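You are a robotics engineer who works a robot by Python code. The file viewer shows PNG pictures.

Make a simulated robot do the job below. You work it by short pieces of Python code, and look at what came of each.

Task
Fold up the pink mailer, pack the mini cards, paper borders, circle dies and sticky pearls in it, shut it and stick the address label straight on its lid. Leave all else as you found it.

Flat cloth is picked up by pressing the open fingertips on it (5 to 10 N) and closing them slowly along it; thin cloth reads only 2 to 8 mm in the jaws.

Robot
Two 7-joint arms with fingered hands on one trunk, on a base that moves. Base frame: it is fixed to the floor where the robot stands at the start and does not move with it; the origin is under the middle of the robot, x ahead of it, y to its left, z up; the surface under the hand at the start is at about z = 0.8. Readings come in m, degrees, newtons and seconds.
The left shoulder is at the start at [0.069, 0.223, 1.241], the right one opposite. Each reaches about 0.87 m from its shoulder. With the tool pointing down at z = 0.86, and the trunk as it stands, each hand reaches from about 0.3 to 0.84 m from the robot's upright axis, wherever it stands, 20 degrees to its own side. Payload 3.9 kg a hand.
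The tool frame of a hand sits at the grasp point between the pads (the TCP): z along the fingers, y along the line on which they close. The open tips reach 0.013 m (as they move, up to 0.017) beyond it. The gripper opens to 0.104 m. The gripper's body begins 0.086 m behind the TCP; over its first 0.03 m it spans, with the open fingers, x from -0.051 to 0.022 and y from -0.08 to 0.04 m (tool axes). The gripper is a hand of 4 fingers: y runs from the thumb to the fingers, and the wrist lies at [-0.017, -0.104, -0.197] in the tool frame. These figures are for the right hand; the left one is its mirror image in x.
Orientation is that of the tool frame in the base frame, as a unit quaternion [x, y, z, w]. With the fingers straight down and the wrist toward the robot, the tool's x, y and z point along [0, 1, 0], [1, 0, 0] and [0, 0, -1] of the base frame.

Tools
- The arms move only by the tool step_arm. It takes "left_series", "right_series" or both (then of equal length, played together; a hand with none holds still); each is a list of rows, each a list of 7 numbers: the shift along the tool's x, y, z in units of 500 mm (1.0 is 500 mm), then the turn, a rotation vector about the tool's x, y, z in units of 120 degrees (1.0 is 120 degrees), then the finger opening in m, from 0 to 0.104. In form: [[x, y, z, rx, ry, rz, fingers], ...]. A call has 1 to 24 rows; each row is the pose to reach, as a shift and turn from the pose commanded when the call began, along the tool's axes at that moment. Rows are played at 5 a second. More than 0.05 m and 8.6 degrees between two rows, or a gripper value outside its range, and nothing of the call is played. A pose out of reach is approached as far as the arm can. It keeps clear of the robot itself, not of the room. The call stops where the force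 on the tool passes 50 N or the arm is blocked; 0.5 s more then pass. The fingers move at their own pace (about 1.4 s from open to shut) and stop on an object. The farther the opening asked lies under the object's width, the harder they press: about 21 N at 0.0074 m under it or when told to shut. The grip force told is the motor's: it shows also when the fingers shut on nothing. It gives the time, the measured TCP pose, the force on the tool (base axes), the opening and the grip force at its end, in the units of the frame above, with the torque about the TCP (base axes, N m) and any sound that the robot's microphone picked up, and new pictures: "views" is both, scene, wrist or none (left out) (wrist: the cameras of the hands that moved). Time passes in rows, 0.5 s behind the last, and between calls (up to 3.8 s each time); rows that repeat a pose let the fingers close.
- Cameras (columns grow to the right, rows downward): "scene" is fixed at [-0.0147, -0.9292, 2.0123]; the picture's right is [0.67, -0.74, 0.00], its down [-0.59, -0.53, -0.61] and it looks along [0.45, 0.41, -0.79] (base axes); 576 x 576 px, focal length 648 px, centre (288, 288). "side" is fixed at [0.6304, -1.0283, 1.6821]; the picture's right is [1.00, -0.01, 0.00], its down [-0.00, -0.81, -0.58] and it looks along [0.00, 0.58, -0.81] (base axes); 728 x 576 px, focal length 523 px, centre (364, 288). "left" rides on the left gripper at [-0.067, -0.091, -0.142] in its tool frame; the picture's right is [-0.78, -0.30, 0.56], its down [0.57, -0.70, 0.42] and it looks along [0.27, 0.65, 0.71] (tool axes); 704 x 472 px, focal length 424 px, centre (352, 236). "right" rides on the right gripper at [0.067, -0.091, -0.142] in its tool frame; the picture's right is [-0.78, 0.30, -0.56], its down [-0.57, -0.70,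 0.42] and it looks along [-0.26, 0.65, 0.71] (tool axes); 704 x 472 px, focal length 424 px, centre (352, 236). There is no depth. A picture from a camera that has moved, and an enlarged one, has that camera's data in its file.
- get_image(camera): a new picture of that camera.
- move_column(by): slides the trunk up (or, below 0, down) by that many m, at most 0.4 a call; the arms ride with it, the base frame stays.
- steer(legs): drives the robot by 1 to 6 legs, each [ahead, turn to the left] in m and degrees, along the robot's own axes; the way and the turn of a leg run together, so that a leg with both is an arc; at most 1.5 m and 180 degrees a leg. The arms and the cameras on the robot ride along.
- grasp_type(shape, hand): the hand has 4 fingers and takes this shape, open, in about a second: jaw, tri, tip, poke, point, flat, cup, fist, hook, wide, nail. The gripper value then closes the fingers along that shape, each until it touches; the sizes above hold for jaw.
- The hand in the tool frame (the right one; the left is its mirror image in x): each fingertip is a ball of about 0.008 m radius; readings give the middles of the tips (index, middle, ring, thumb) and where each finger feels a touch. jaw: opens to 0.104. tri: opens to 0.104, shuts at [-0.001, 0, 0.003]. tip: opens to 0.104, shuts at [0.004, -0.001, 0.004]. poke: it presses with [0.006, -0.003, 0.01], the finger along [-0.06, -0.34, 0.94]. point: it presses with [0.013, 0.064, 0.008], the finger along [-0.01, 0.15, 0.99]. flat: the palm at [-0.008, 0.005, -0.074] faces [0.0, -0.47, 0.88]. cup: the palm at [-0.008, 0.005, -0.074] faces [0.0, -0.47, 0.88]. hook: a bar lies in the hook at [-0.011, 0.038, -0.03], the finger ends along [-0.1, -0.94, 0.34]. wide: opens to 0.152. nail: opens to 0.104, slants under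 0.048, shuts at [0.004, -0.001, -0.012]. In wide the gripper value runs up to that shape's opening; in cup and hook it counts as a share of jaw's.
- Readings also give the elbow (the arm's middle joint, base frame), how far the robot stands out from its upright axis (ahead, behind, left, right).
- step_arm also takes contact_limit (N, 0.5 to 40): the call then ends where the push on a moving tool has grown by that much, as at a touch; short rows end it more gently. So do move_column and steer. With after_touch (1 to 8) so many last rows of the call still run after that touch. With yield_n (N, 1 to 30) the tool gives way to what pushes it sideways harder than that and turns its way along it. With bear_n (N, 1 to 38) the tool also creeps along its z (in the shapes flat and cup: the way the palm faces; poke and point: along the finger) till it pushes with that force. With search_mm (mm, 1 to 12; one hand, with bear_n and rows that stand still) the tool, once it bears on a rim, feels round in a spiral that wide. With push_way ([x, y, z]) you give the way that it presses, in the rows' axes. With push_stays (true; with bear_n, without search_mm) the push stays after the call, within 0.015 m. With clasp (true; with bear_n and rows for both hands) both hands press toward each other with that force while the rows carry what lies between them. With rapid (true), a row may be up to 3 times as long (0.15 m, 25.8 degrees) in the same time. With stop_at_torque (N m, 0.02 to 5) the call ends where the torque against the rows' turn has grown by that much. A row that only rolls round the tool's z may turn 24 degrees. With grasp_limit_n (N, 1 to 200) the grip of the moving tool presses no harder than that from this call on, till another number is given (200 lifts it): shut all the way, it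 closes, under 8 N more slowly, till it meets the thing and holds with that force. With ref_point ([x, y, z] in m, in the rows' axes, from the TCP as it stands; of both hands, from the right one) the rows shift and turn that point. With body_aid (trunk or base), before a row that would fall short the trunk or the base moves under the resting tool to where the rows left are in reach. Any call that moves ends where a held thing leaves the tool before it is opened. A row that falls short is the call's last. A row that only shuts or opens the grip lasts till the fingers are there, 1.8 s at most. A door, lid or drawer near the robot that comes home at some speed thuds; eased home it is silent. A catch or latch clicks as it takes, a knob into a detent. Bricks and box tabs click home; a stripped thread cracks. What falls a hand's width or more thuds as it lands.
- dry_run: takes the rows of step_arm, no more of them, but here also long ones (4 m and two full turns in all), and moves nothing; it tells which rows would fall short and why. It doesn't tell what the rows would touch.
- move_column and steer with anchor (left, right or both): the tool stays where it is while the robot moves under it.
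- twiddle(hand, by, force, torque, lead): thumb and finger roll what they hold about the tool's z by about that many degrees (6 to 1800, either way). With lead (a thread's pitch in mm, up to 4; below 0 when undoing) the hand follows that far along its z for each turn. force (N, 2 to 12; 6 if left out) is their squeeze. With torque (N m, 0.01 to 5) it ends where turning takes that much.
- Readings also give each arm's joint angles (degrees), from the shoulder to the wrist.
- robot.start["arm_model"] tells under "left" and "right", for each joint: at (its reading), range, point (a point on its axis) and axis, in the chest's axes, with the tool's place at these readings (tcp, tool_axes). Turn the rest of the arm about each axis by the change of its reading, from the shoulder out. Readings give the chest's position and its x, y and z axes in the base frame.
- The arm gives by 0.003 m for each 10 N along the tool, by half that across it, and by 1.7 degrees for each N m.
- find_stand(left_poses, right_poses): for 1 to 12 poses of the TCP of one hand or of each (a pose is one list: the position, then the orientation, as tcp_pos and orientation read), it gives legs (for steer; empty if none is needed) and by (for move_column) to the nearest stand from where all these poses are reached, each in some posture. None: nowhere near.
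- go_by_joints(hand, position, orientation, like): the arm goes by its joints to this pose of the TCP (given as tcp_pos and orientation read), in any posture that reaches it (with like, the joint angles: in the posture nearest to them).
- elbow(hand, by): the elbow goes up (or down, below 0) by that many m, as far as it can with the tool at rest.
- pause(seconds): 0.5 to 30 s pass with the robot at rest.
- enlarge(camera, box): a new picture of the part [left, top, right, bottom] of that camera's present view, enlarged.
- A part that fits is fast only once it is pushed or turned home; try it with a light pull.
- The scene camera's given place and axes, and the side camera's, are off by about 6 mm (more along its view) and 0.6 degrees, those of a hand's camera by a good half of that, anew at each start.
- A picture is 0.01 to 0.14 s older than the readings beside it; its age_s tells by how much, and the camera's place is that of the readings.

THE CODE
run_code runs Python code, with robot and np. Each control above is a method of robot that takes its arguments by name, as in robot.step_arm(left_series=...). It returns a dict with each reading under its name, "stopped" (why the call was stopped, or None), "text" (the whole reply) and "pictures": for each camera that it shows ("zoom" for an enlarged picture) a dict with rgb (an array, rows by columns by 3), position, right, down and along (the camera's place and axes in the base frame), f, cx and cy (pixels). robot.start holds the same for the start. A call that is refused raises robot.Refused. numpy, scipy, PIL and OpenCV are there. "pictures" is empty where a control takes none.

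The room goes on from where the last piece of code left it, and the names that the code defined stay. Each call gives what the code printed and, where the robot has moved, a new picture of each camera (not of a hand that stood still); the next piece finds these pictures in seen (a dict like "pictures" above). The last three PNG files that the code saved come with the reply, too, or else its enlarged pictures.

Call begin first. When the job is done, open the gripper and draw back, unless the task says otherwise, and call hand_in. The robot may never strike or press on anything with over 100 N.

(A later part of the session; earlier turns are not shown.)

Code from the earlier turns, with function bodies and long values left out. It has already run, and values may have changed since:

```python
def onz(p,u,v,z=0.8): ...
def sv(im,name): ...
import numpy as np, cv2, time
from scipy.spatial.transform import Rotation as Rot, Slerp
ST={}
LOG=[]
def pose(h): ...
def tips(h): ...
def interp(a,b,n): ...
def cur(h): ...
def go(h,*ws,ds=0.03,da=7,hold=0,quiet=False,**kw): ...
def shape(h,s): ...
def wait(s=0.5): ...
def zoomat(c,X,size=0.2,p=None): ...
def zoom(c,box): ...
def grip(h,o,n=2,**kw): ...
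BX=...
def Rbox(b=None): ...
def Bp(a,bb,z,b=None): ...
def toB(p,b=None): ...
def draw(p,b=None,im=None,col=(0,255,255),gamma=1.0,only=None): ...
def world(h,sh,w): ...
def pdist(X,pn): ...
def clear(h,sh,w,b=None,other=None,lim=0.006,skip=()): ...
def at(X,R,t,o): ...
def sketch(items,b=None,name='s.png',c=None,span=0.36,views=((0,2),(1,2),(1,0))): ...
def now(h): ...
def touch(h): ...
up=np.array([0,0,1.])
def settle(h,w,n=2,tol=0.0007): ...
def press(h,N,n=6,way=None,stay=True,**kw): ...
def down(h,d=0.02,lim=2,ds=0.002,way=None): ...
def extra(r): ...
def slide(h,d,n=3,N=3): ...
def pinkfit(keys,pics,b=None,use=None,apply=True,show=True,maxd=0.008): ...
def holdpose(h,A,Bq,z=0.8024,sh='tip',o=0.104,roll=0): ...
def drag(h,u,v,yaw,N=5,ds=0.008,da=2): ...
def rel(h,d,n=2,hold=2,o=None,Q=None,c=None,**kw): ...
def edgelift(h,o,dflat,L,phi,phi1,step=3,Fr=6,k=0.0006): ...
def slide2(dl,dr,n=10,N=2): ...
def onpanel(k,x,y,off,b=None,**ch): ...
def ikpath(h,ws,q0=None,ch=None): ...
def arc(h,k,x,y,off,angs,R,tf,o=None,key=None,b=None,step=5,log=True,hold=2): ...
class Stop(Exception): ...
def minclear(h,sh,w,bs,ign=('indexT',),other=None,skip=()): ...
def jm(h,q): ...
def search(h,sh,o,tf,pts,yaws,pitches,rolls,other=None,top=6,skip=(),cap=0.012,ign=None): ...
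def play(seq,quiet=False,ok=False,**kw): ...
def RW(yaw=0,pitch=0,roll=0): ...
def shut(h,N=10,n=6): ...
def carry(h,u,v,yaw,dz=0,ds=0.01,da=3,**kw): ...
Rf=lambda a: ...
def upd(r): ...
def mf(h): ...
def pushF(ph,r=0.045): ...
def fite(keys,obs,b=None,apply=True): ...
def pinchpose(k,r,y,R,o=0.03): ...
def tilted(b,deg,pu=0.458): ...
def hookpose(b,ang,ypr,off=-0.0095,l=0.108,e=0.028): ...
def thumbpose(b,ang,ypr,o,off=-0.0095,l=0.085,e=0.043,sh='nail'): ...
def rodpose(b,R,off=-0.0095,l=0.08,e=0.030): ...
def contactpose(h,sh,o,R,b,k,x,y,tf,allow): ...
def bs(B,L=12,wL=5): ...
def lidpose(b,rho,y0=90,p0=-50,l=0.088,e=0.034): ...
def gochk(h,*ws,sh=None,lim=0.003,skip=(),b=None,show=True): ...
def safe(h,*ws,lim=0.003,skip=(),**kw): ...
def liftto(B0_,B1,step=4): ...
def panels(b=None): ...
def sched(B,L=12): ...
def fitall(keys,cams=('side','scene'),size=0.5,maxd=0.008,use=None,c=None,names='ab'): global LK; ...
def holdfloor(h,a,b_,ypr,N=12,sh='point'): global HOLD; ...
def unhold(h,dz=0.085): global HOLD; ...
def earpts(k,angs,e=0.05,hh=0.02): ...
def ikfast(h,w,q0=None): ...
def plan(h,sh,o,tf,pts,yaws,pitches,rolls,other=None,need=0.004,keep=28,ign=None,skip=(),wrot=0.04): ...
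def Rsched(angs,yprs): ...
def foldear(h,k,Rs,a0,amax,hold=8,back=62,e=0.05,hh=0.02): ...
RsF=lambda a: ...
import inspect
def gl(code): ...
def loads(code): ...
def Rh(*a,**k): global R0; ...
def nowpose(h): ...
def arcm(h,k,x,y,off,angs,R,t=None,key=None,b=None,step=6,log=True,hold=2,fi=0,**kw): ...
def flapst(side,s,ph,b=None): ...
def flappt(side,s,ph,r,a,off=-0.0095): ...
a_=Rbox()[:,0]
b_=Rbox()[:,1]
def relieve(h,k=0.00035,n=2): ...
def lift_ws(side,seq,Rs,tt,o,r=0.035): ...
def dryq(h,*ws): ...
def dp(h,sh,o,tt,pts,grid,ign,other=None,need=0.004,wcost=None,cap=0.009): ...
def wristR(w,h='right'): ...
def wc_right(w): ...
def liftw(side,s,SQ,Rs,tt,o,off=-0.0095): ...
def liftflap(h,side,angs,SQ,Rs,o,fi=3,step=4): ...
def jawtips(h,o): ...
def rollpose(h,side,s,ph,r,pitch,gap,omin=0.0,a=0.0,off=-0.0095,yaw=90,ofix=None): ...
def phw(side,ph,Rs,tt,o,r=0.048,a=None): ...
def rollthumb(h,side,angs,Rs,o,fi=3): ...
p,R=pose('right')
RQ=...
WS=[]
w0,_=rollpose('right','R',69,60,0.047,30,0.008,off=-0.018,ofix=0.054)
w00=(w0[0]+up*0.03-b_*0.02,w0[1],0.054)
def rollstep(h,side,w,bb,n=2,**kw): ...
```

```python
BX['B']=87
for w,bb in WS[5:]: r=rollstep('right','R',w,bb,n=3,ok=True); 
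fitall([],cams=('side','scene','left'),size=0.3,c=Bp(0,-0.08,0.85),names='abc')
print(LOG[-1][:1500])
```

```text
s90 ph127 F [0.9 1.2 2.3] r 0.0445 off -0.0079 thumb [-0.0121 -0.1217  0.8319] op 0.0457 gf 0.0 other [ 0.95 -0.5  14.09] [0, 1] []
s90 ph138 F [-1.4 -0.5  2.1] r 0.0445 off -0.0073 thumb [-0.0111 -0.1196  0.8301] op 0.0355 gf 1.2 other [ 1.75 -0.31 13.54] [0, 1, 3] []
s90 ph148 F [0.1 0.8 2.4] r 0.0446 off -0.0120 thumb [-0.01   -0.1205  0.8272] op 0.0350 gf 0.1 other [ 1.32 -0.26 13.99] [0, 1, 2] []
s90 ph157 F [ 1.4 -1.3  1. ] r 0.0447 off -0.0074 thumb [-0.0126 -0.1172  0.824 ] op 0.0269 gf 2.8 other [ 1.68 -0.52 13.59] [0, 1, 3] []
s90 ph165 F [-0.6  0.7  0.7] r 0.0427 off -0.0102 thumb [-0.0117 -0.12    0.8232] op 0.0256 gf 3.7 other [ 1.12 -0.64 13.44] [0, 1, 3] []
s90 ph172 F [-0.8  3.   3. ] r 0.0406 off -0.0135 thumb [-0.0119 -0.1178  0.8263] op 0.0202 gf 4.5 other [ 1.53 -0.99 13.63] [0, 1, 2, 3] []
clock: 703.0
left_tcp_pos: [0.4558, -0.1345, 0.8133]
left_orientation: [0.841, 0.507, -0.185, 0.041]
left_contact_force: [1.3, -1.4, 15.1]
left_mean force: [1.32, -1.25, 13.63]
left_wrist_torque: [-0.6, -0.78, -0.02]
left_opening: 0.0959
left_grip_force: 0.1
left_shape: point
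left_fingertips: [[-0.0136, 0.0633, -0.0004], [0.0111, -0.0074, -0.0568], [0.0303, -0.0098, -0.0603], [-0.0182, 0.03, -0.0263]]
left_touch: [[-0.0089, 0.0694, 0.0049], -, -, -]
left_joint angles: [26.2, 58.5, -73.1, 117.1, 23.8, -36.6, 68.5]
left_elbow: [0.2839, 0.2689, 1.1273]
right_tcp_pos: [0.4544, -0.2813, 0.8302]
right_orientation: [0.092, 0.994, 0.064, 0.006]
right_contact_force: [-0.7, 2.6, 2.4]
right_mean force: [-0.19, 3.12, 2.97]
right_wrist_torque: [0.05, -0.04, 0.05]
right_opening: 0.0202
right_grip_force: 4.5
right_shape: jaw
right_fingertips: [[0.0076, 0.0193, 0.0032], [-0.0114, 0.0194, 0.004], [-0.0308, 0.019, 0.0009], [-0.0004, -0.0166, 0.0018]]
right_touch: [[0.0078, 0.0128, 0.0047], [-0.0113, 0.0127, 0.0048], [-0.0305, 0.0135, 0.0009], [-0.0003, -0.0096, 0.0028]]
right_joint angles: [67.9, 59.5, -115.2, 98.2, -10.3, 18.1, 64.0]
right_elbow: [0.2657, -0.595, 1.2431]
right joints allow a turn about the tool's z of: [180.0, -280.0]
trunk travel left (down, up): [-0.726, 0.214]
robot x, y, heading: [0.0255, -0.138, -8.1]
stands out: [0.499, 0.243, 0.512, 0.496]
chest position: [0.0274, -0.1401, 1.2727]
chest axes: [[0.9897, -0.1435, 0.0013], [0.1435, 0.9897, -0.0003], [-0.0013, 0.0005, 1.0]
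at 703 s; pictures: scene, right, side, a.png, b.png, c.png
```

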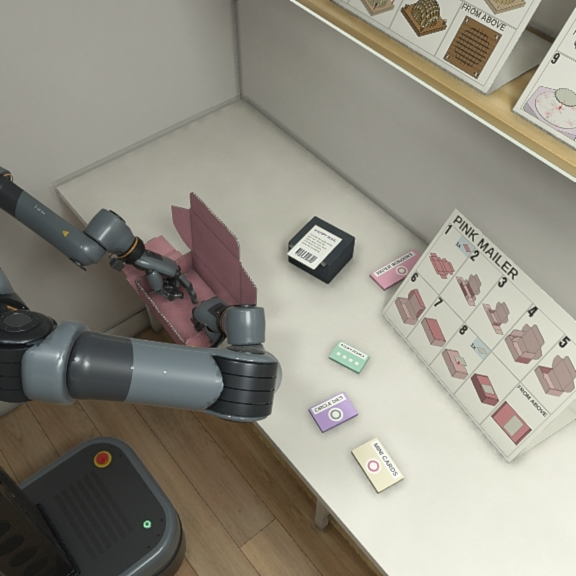

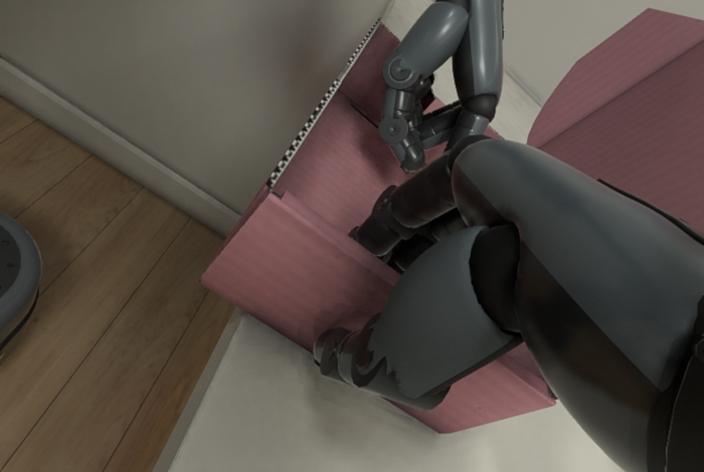

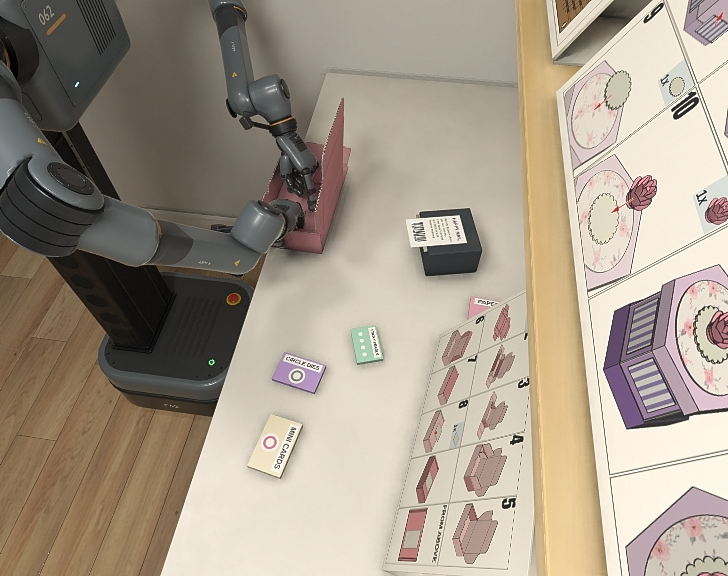

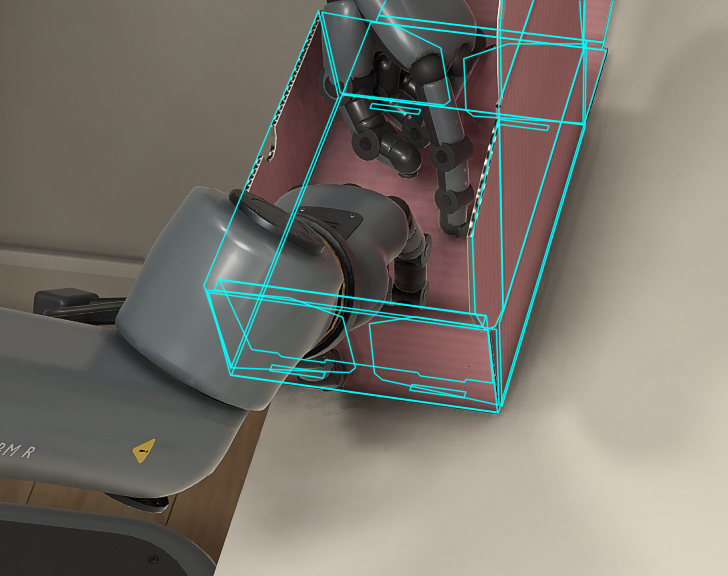

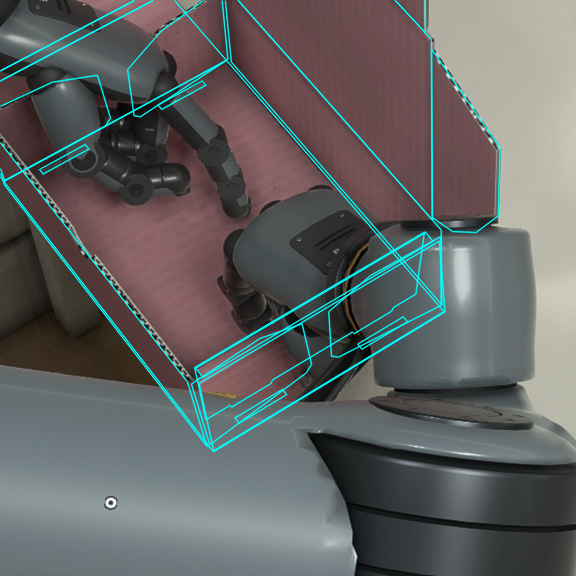

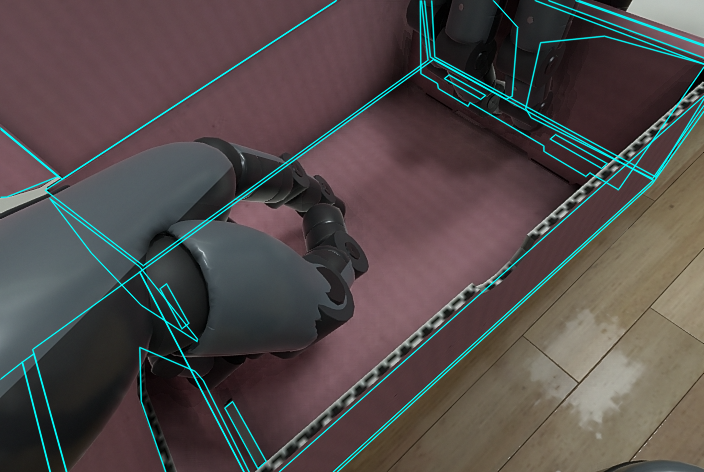

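```python
def squeeze(h,side,o,pit=6,z=0.8235,n=3,lim=25,bthumb=0.1192,a=-0.0118,oc=None):
    sg=-1 if side=='R' else 1; R=Rh(-sg*90,pit,0); tp=jawtips(h,o if oc is None else oc)[3]
    w=(Bp(a,sg*bthumb,z)-R@tp,R,o); prev=cur(h); s=[(x[0],x[1],o) for x in interp(prev,w,n)]
    r=play({h:s+[s[-1]]*3},quiet=True,ok=True,grasp_limit_n=lim); oh='left' if h=='right' else 'right'
    print('F',np.round(Rbox().T@np.array(ST[h+'_mean force']),1),'tips',toB(tips(h))[[1,3]].tolist(),'op %.4f gf %.1f'%(ST[h+'_opening'],ST[h+'_grip_force']),'other',mf(oh))
    print([l for l in r['text'].split('\n') if not any(l.startswith(k) for k in ('left_','right_','clock','trunk','robot x','stands','chest','left joints','right joints'))])
squeeze('right','R',0.015)
squeeze('right','R',0.010,oc=0.012)
sv(draw(zoomat('left',Bp(0,-0.1,0.81),0.2)),'a.png'); sv(zoomat('left',Bp(0,-0.1,0.81),0.2)['rgb'],'b.png')
```

```text
F [0.2 6.5 6.1] tips [[-0.0013099876223938197, -0.0842388469870575, 0.8279138817326342], [-0.012608099810381381, -0.11854317224482805, 0.8261858974743926]] op 0.0193 gf 12.6 other [ 1.29 -1.2  13.49]
[]
F [-2.5  9.5  9.9] tips [[2.481361755881064e-05, -0.08379155725543483, 0.82745313573338], [-0.011267207801239007, -0.11729889587784871, 0.8260500994828491]] op 0.0201 gf 21.4 other [ 2.73 -2.2  12.51]
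[]
at 706 s; pictures: scene, left, side, a.png, b.png
```

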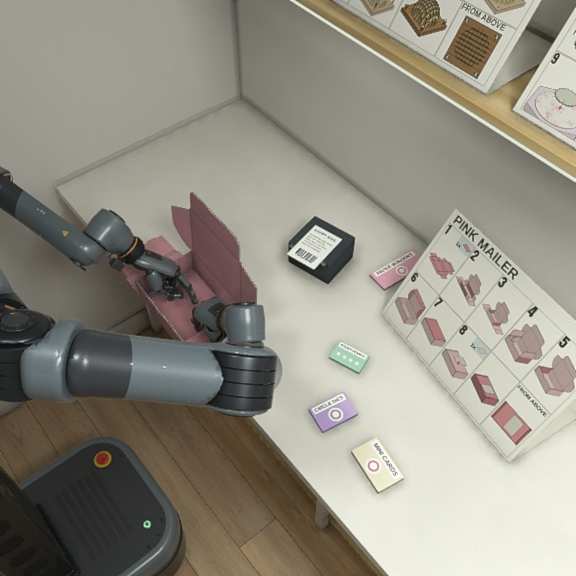

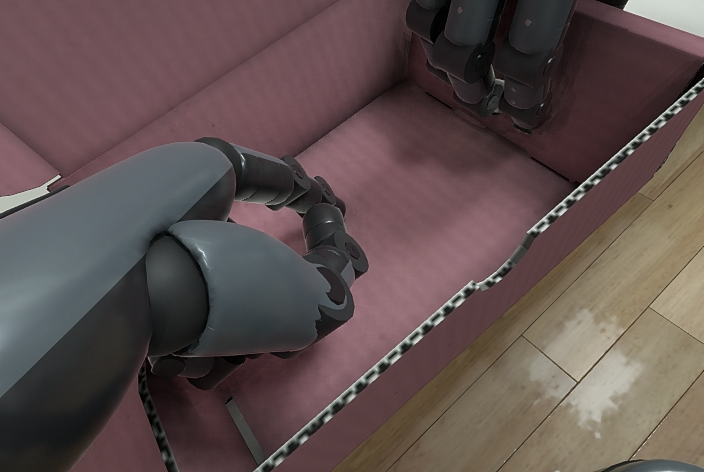

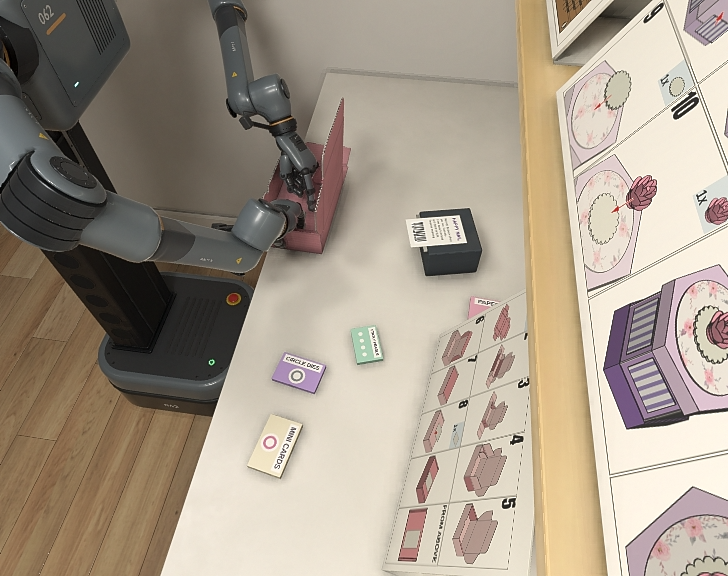

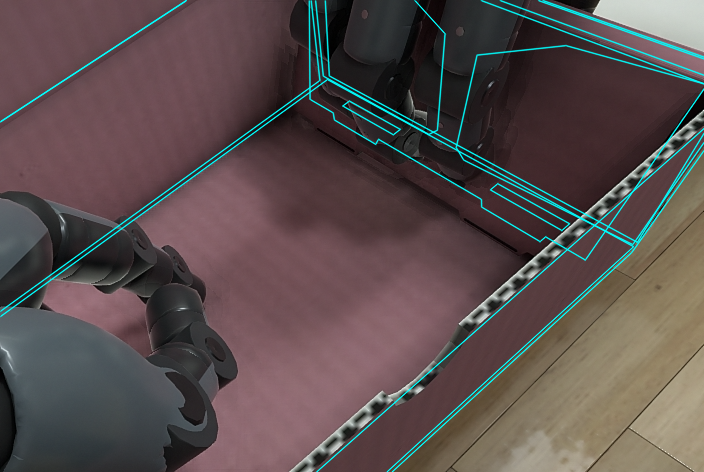

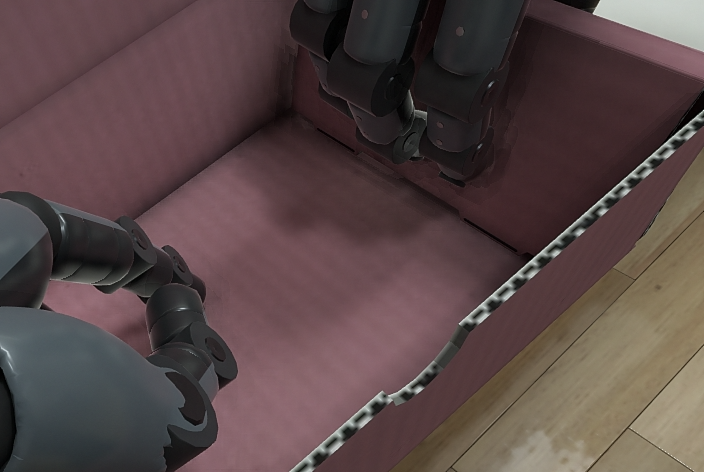

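```python
r=rel('right',up*0.002+b_*0.0015,n=1,hold=3,ok=True); print(np.round(Rbox().T@np.array(ST['right_mean force']),1),toB(tips('right')),ST['right_opening'],ST['right_grip_force'])
print([l for l in r['text'].split('\n') if not any(l.startswith(k) for k in ('left_','right_','clock','trunk','robot x','stands','chest','left joints','right joints'))])
z=zoom('left',[400,70,600,205]); sv(z['rgb'],'a.png')
im=z['rgb'].astype(float); im=np.clip((im/255)**0.5*330-40,0,255).astype(np.uint8); sv(im,'b.png')
z2=zoom('right',[190,160,400,300]); sv(z2['rgb'],'c.png')
```

```text
[-2.6  8.2  8.4] [[-0.019  -0.084   0.8283]
 [ 0.     -0.0837  0.8276]
 [ 0.0194 -0.0844  0.8306]
 [-0.0113 -0.1172  0.8262]] 0.0198 20.8
[]
at 708 s; pictures: scene, side, a.png, b.png, c.png
```

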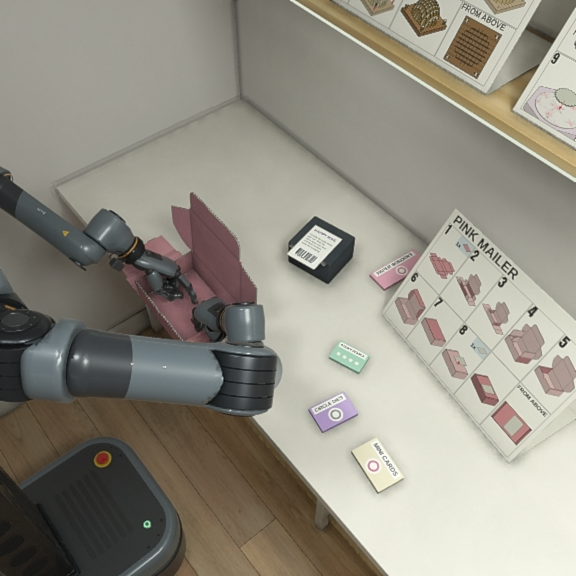

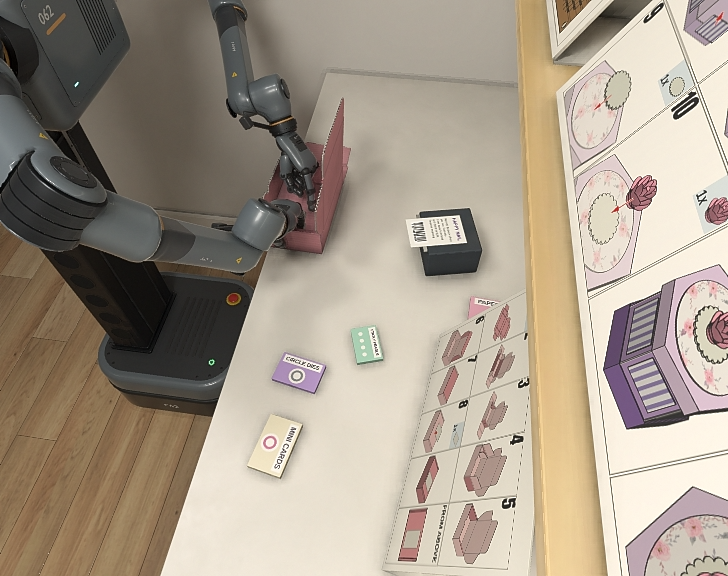

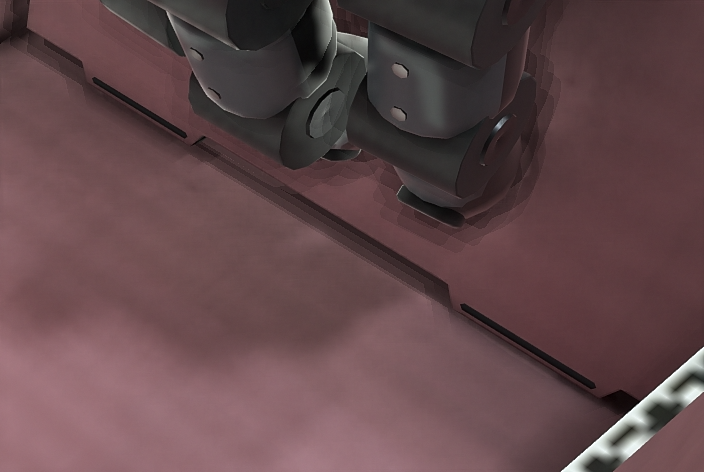

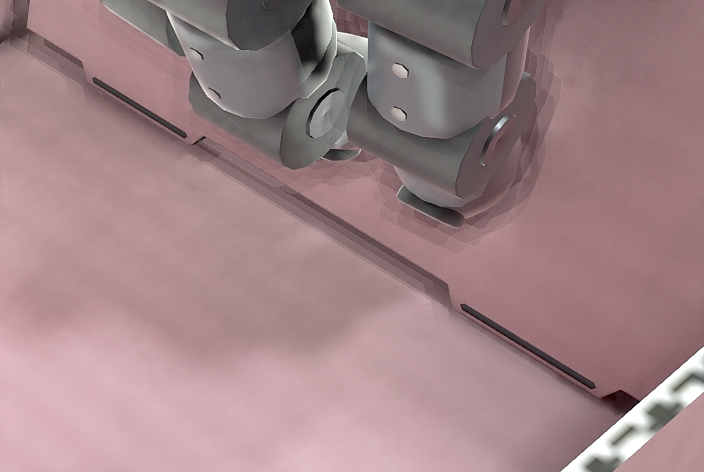

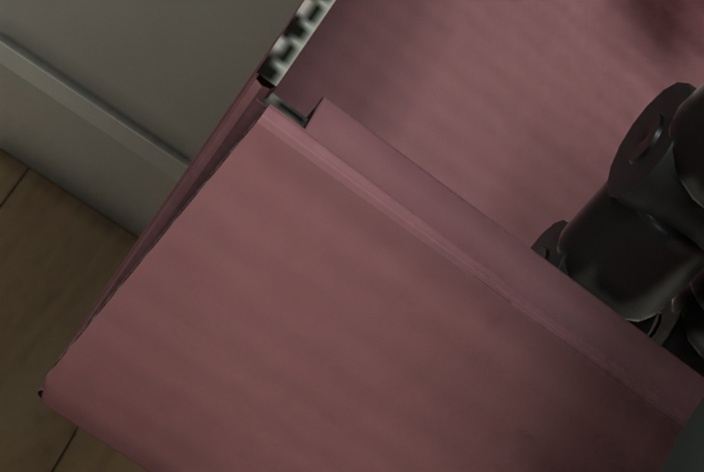

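```python
def sounds(r): return [l for l in r['text'].split('\n') if not any(l.startswith(k) for k in ('left_','right_','clock','trunk','robot x','stands','chest','left joints','right joints'))]
def rep(h,r=None):
    oh='left' if h=='right' else 'right'; tp=toB(tips(h))
    print('F',np.round(Rbox().T@np.array(ST[h+'_mean force']),1),'T',ST[h+'_wrist_torque'],'mid',np.round(tp[1],4),'th',np.round(tp[3],4),'op %.4f gf %.1f'%(ST[h+'_opening'],ST[h+'_grip_force']),'other',mf(oh),sounds(r) if r else '')
for i in range(5):
    F=np.array(ST['right_mean force']); 
    if np.linalg.norm(F)<1.5: break
    d=F*0.0004; d=d*min(1,0.003/np.linalg.norm(d))
    r=rel('right',d,n=1,hold=3,ok=True); rep('right',r)
```

```text
F [-3.8  4.4  5. ] T [0.09, 0.0, 0.15] mid [-0.0005 -0.0823  0.8279] th [-0.0115 -0.117   0.8266] op 0.0189 gf 21.9 other [ 3.04 -1.62 12.68] []
F [-0.8  2.3  1.5] T [0.07, -0.01, 0.08] mid [-0.0003 -0.0846  0.8284] th [-0.0119 -0.1173  0.8265] op 0.0193 gf 20.5 other [ 2.74 -1.18 13.41] []
F [0.8 1.4 0.4] T [0.09, -0.03, 0.01] mid [ 0.0004 -0.0853  0.8279] th [-0.0111 -0.1167  0.826 ] op 0.0193 gf 20.6 other [ 1.06 -0.63 14.2 ] []
F [ 1.2 -0.8  0.2] T [0.03, -0.03, 0.01] mid [ 0.0004 -0.0851  0.8278] th [-0.0121 -0.1186  0.8256] op 0.0188 gf 21.0 other [ 0.47 -0.1  14.55] []
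at 713 s; pictures: scene, side
```

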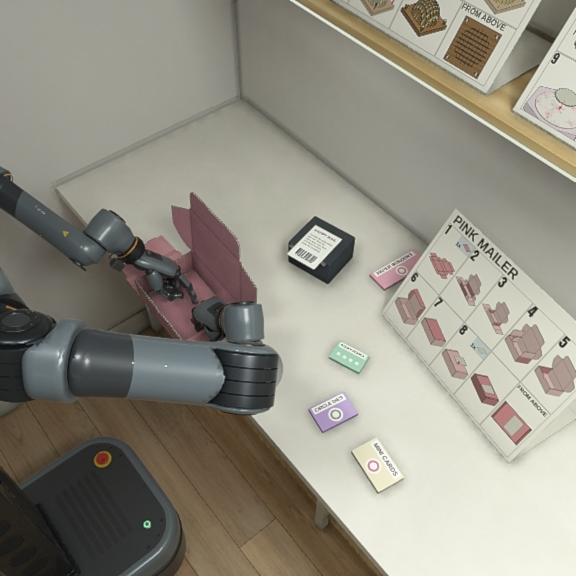

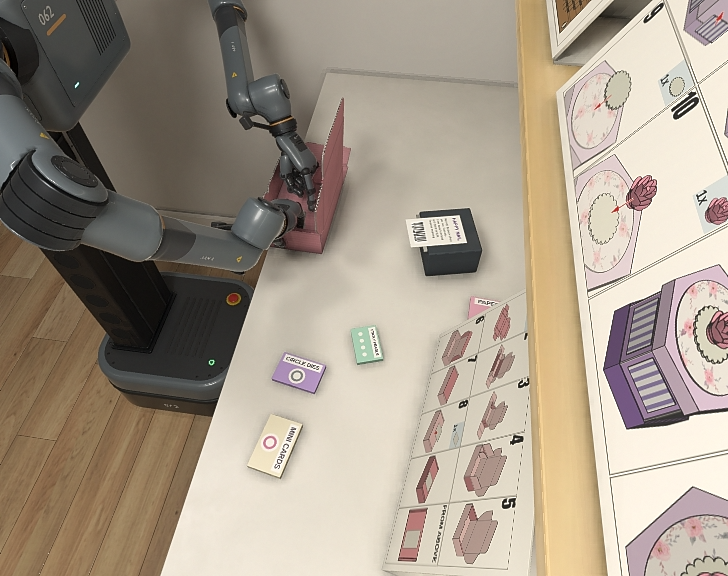

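```python
for i in range(3):
    r=rel('right',np.zeros(3),n=2,hold=3,Q=Rot.from_rotvec(a_*np.radians(3)).as_matrix(),c=tips('right')[3],ok=True); rep('right',r)
z=zoom('left',[400,50,600,185]); sv(z['rgb'],'a.png')
z2=zoom('right',[190,160,400,300]); sv(z2['rgb'],'c.png')
```

```text
F [-0.5 -1.9 -0. ] T [-0.07, 0.0, 0.02] mid [-0.0014 -0.0882  0.8291] th [-0.0117 -0.1176  0.8262] op 0.0188 gf 20.5 other [ 0.1   0.52 14.44] []
F [ 0.2 -2.4 -0.2] T [-0.08, 0.03, 0.01] mid [-0.0014 -0.0887  0.8299] th [-0.0124 -0.1171  0.8263] op 0.0175 gf 20.6 other [-0.41  0.52 14.82] []
F [-0.2 -2.6 -0.4] T [-0.08, 0.03, 0.02] mid [-0.002  -0.0901  0.8307] th [-0.0124 -0.1162  0.8255] op 0.0173 gf 20.3 other [-1.1   1.21 15.11] []
at 717 s; pictures: scene, right, side, a.png, c.png
```

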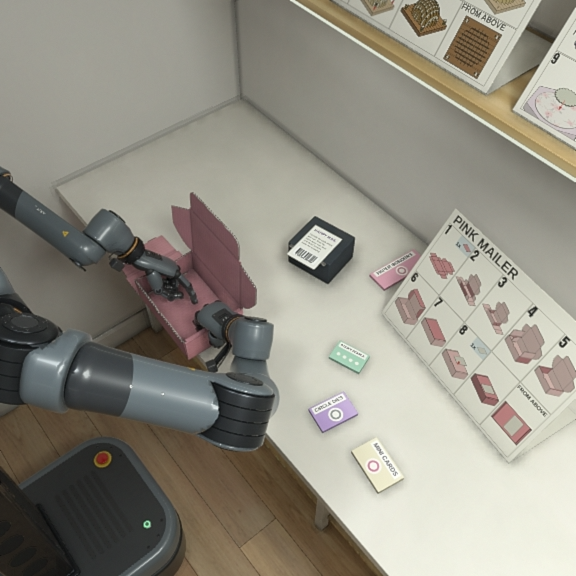

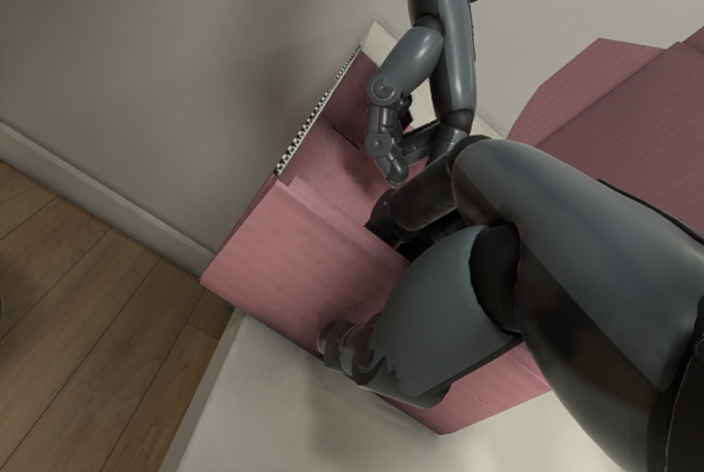

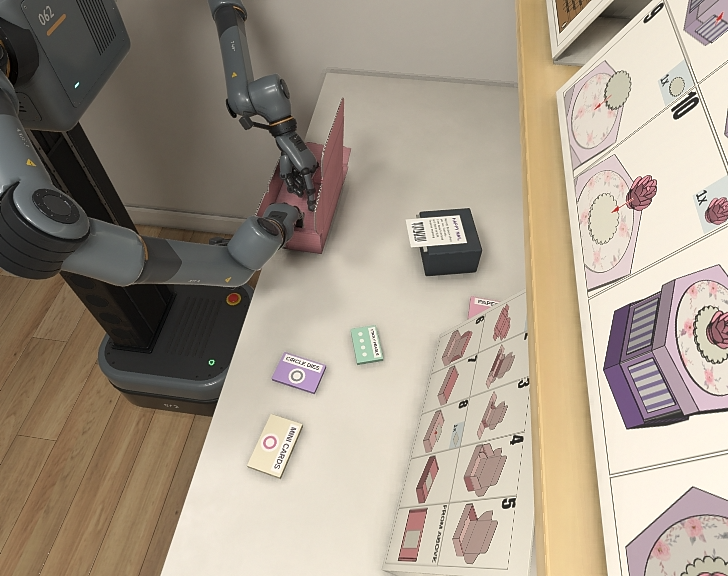

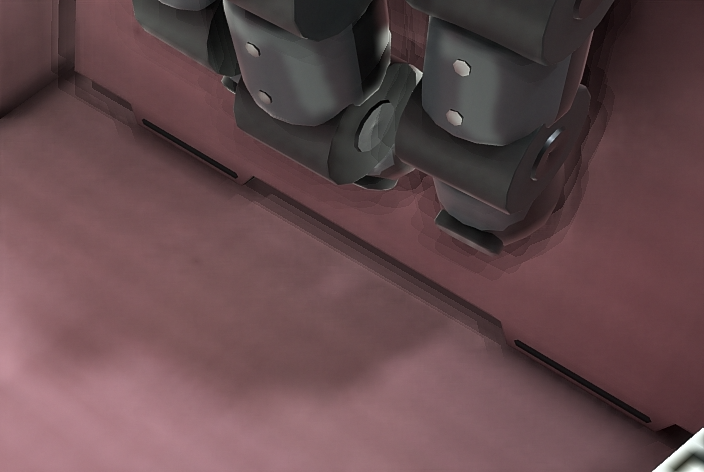

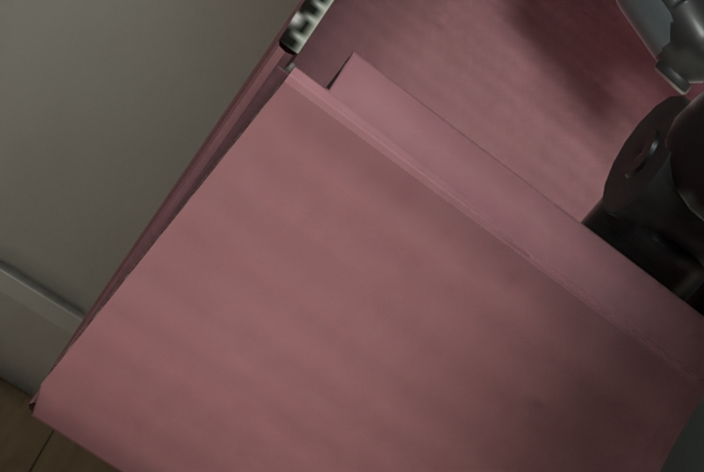

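```python
print(toB(tips('right'))); p,R=pose('right'); print([None if t_ is None else np.round(toB(p+R@np.array(t_)),4) for t_ in ST['right_touch']])
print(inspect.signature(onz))
for uv in ((505,345),(652,428),(138,122),(240,184)): print(toB(onz(z,*uv,0.8024)))
print([np.round(toB(x),4) for x in panels()['floor'].get('slots',[])] if 'slots' in panels()['floor'] else panels().keys())
sv(draw(z),'a.png')
```

```text
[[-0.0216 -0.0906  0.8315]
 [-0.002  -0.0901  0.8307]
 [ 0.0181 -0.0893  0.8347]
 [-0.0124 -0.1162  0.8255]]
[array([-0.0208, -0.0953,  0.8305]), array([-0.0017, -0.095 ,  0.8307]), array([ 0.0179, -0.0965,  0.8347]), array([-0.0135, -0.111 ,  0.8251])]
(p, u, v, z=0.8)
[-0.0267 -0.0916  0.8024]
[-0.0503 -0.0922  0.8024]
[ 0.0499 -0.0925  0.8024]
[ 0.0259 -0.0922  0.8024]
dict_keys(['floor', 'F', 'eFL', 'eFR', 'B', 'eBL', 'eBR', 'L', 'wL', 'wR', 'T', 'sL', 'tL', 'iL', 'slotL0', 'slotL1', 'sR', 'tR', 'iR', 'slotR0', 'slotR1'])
at 717 s; pictures: a.png
```

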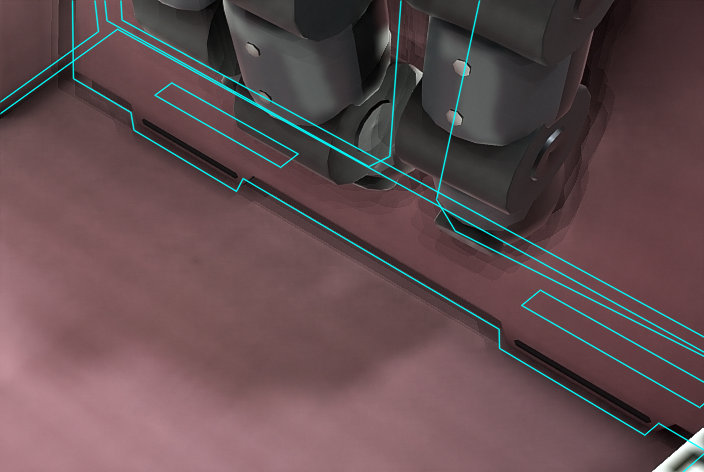

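```python
r=rel('right',-b_*0.001,n=1,hold=4,o=0.0,ok=True,grasp_limit_n=200); rep('right',r)
for i in range(2):
    r=rel('right',np.zeros(3),n=2,hold=3,Q=Rot.from_rotvec(a_*np.radians(2.5)).as_matrix(),c=tips('right')[3],ok=True); rep('right',r)
p,R=pose('right'); print([None if t_ is None else np.round(toB(p+R@np.array(t_)),4) for t_ in ST['right_touch']])
z=zoom('left',[400,50,600,185]); sv(draw(z),'a.png')
```

```text
F [-1.2 -3.  -0.3] T [-0.08, -0.04, 0.02] mid [-0.0022 -0.092   0.8308] th [-0.0126 -0.1182  0.8256] op 0.0160 gf 21.0 other [-0.2   1.2  14.58] []
F [-0.3 -3.6 -1.3] T [-0.08, -0.02, -0.02] mid [-0.0014 -0.0914  0.8302] th [-0.0123 -0.1168  0.8244] op 0.0150 gf 21.1 other [-1.41  1.59 15.13] []
F [-0.7 -4.4 -0.5] T [-0.12, 0.06, 0.02] mid [-0.0016 -0.0932  0.8316] th [-0.0121 -0.1156  0.8254] op 0.0121 gf 21.0 other [-1.36  1.61 15.53] []
[array([-0.0206, -0.0997,  0.8316]), array([-0.002 , -0.0998,  0.8317]), array([ 0.0173, -0.099 ,  0.8345]), array([-0.0117, -0.1097,  0.8246])]
at 722 s; pictures: scene, right, side, a.png
```

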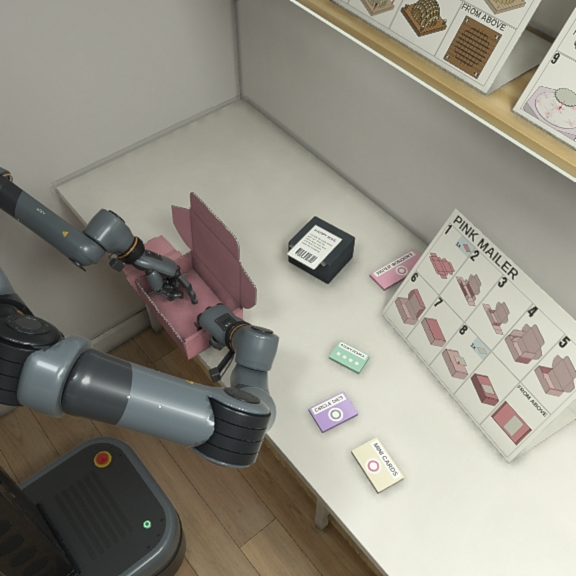

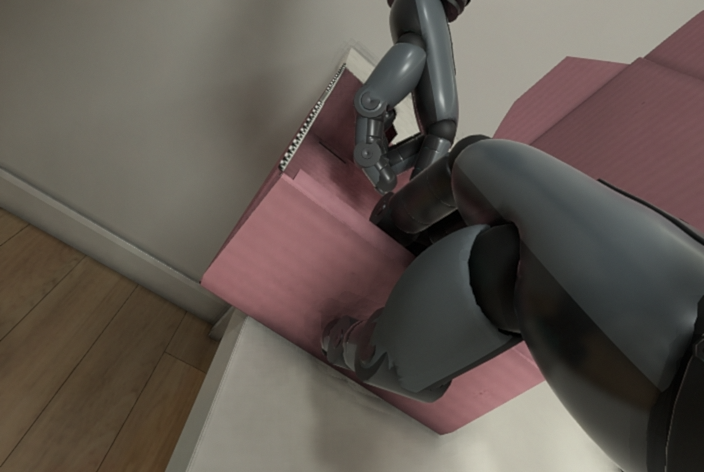

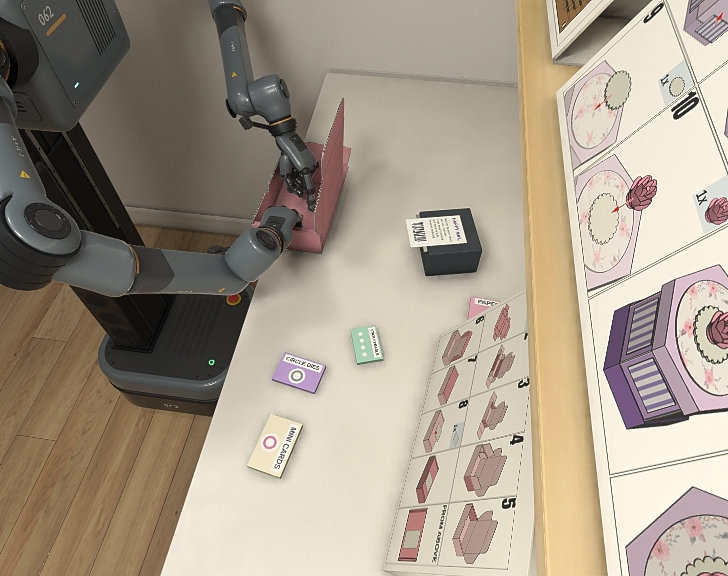

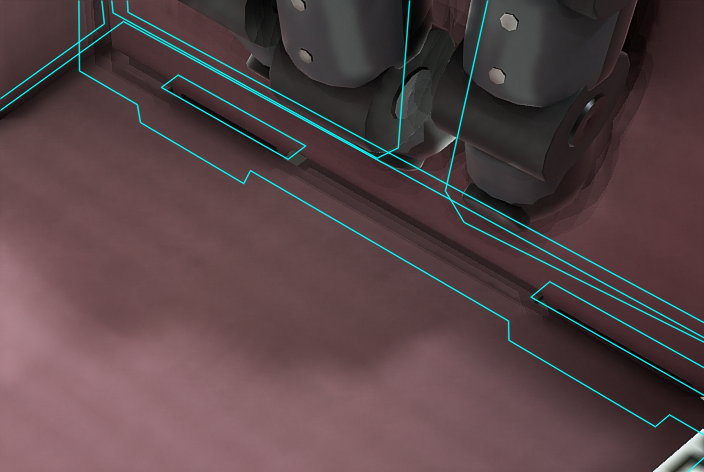

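```python
for i in range(4):
    r=rel('right',np.zeros(3),n=2,hold=3,Q=Rot.from_rotvec(-a_*np.radians(4)).as_matrix(),c=tips('right')[3],ok=True); rep('right',r)
print([l for t_ in LOG[-14:] for l in t_.split('\n') if 'lick' in l or 'sound' in l])
BX.update(sR=90,tR=90,iR=90,eFR=90,eBR=90)
z=zoom('left',[400,50,600,185]); sv(draw(z),'a.png'); sv(z['rgb'],'b.png')
```

```text
F [-0.6 -6.3  0.1] T [-0.06, 0.02, 0.0] mid [-0.0016 -0.093   0.8316] th [-0.0124 -0.1142  0.8257] op 0.0092 gf 21.2 other [-0.82  2.76 15.  ] []
F [-1.8 -5.  -0.1] T [-0.02, 0.03, -0.02] mid [-0.0014 -0.0939  0.8308] th [-0.0123 -0.1155  0.8261] op 0.0092 gf 21.3 other [-0.8   2.45 14.79] []
F [ 0.1 -4.6  0.1] T [0.0, -0.01, 0.02] mid [-0.0013 -0.0943  0.829 ] th [-0.013  -0.1151  0.8272] op 0.0086 gf 21.1 other [-0.67  2.41 14.52] ['heard: click, click']
F [-0.2 -6.5 -0.3] T [0.0, 0.01, -0.03] mid [-0.0014 -0.0943  0.8282] th [-0.0124 -0.1164  0.8284] op 0.0085 gf 20.5 other [-0.03  2.93 14.76] []
['heard: click, click']
at 728 s; pictures: scene, right, left, side, a.png, b.png
```

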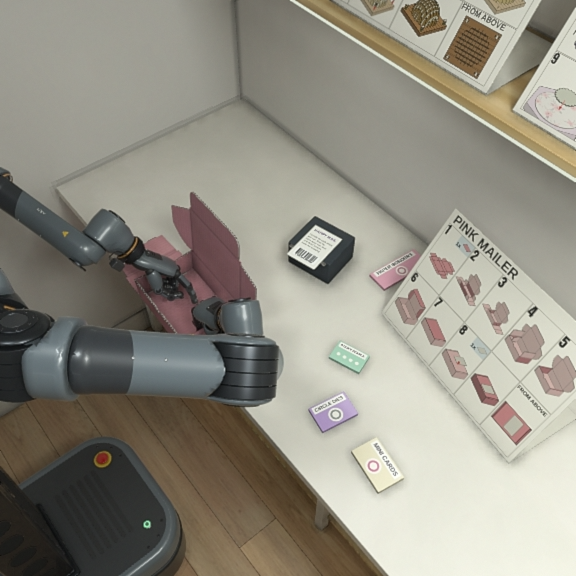

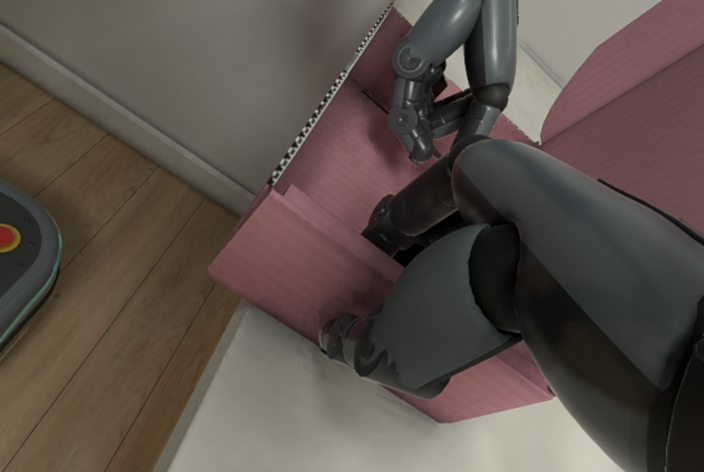

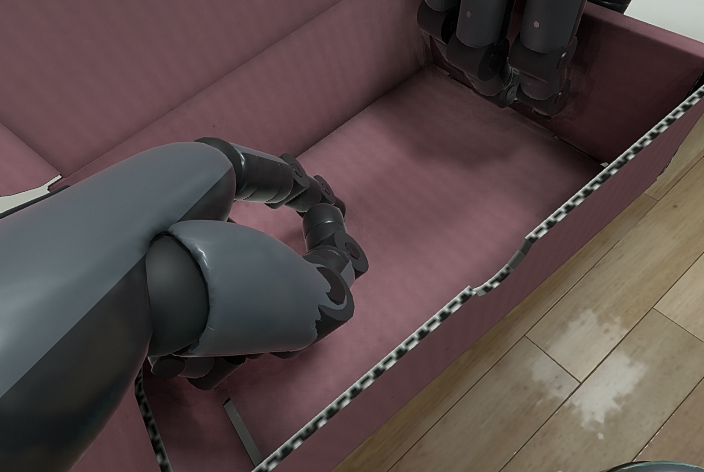

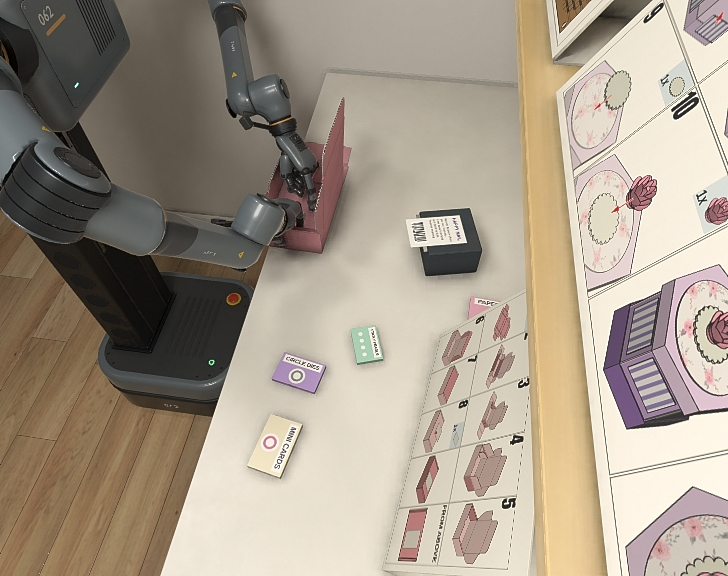

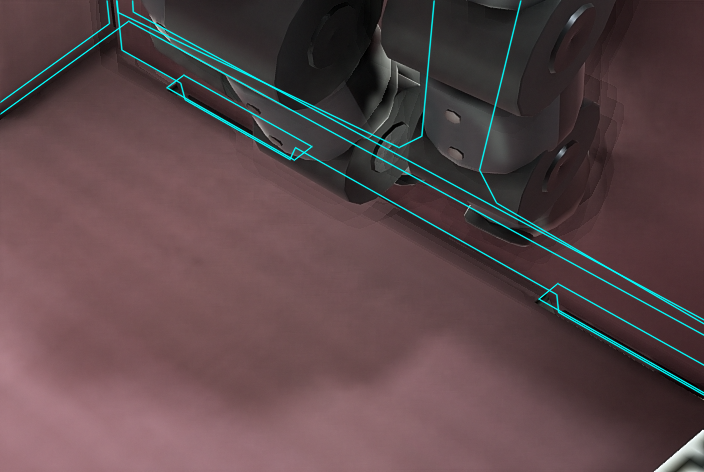

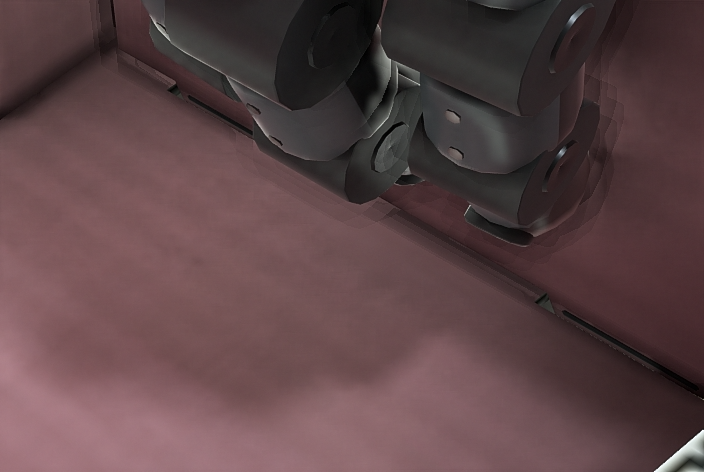

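```python
r=rel('right',-b_*0.003-up*0.001,n=2,hold=3,Q=Rot.from_rotvec(-a_*np.radians(4)).as_matrix(),c=tips('right')[3],ok=True); rep('right',r)
r=rel('right',-up*0.002-b_*0.001,n=2,hold=3,ok=True); rep('right',r)
wait(6)
r=grip('right',0.04,5); rep('right',r)
p,R=pose('right'); r=go('right',(p+up*0.065,R),hold=1,quiet=True); rep('right',r)
z=zoom('left',[400,30,620,185]); sv(draw(z),'a.png'); sv(z['rgb'],'b.png')
```

```text
F [ 0.  -0.9  2.1] T [0.06, -0.05, 0.1] mid [-0.0007 -0.0951  0.8267] th [-0.0116 -0.1149  0.8274] op 0.0088 gf 20.4 other [-0.21  1.03 14.17] ['heard: click, click']
F [0.2 1.4 6.4] T [0.06, -0.05, 0.09] mid [-0.0022 -0.0953  0.8256] th [-0.013  -0.1151  0.8263] op 0.0091 gf 21.1 other [ 0.22  1.22 13.86] []
   | left_mean force: [1.2, 0.48, 13.67] | right_mean force: [0.41, 1.15, 6.05] | right_touch: [[0.0084, 0.0056, 0.0033], [-0.0104, 0.006, 0.0039], [-0.0298, 0.0057, -0.0015], [0.0, -0.0031, 0.0015]]
F [ 0.  -0.   0.1] T [-0.04, -0.01, 0.04] mid [-0.002  -0.0782  0.8241] th [-0.0127 -0.1351  0.826 ] op 0.0357 gf 0.1 other [ 0.4   1.14 14.37] []
Traceback (most recent call last):
  File "code130", line 5, in <module>
    p,R=pose('right'); r=go('right',(p+up*0.065,R),hold=1,quiet=True); rep('right',r)
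                                                                       ~~~^^^^^^^^^^^
  File "code125", line 4, in rep
    print('F',np.round(Rbox().T@np.array(ST[h+'_mean force']),1),'T',ST[h+'_wrist_torque'],'mid',np.round(tp[1],4),'th',np.round(tp[3],4),'op %.4f gf %.1f'%(ST[h+'_opening'],ST[h+'_grip_force']),'other',mf(oh),sounds(r) if r else '')
                                         ~~^^^^^^^^^^^^^^^^^
KeyError: 'right_mean force'
at 745 s; pictures: scene, right, left, side
```

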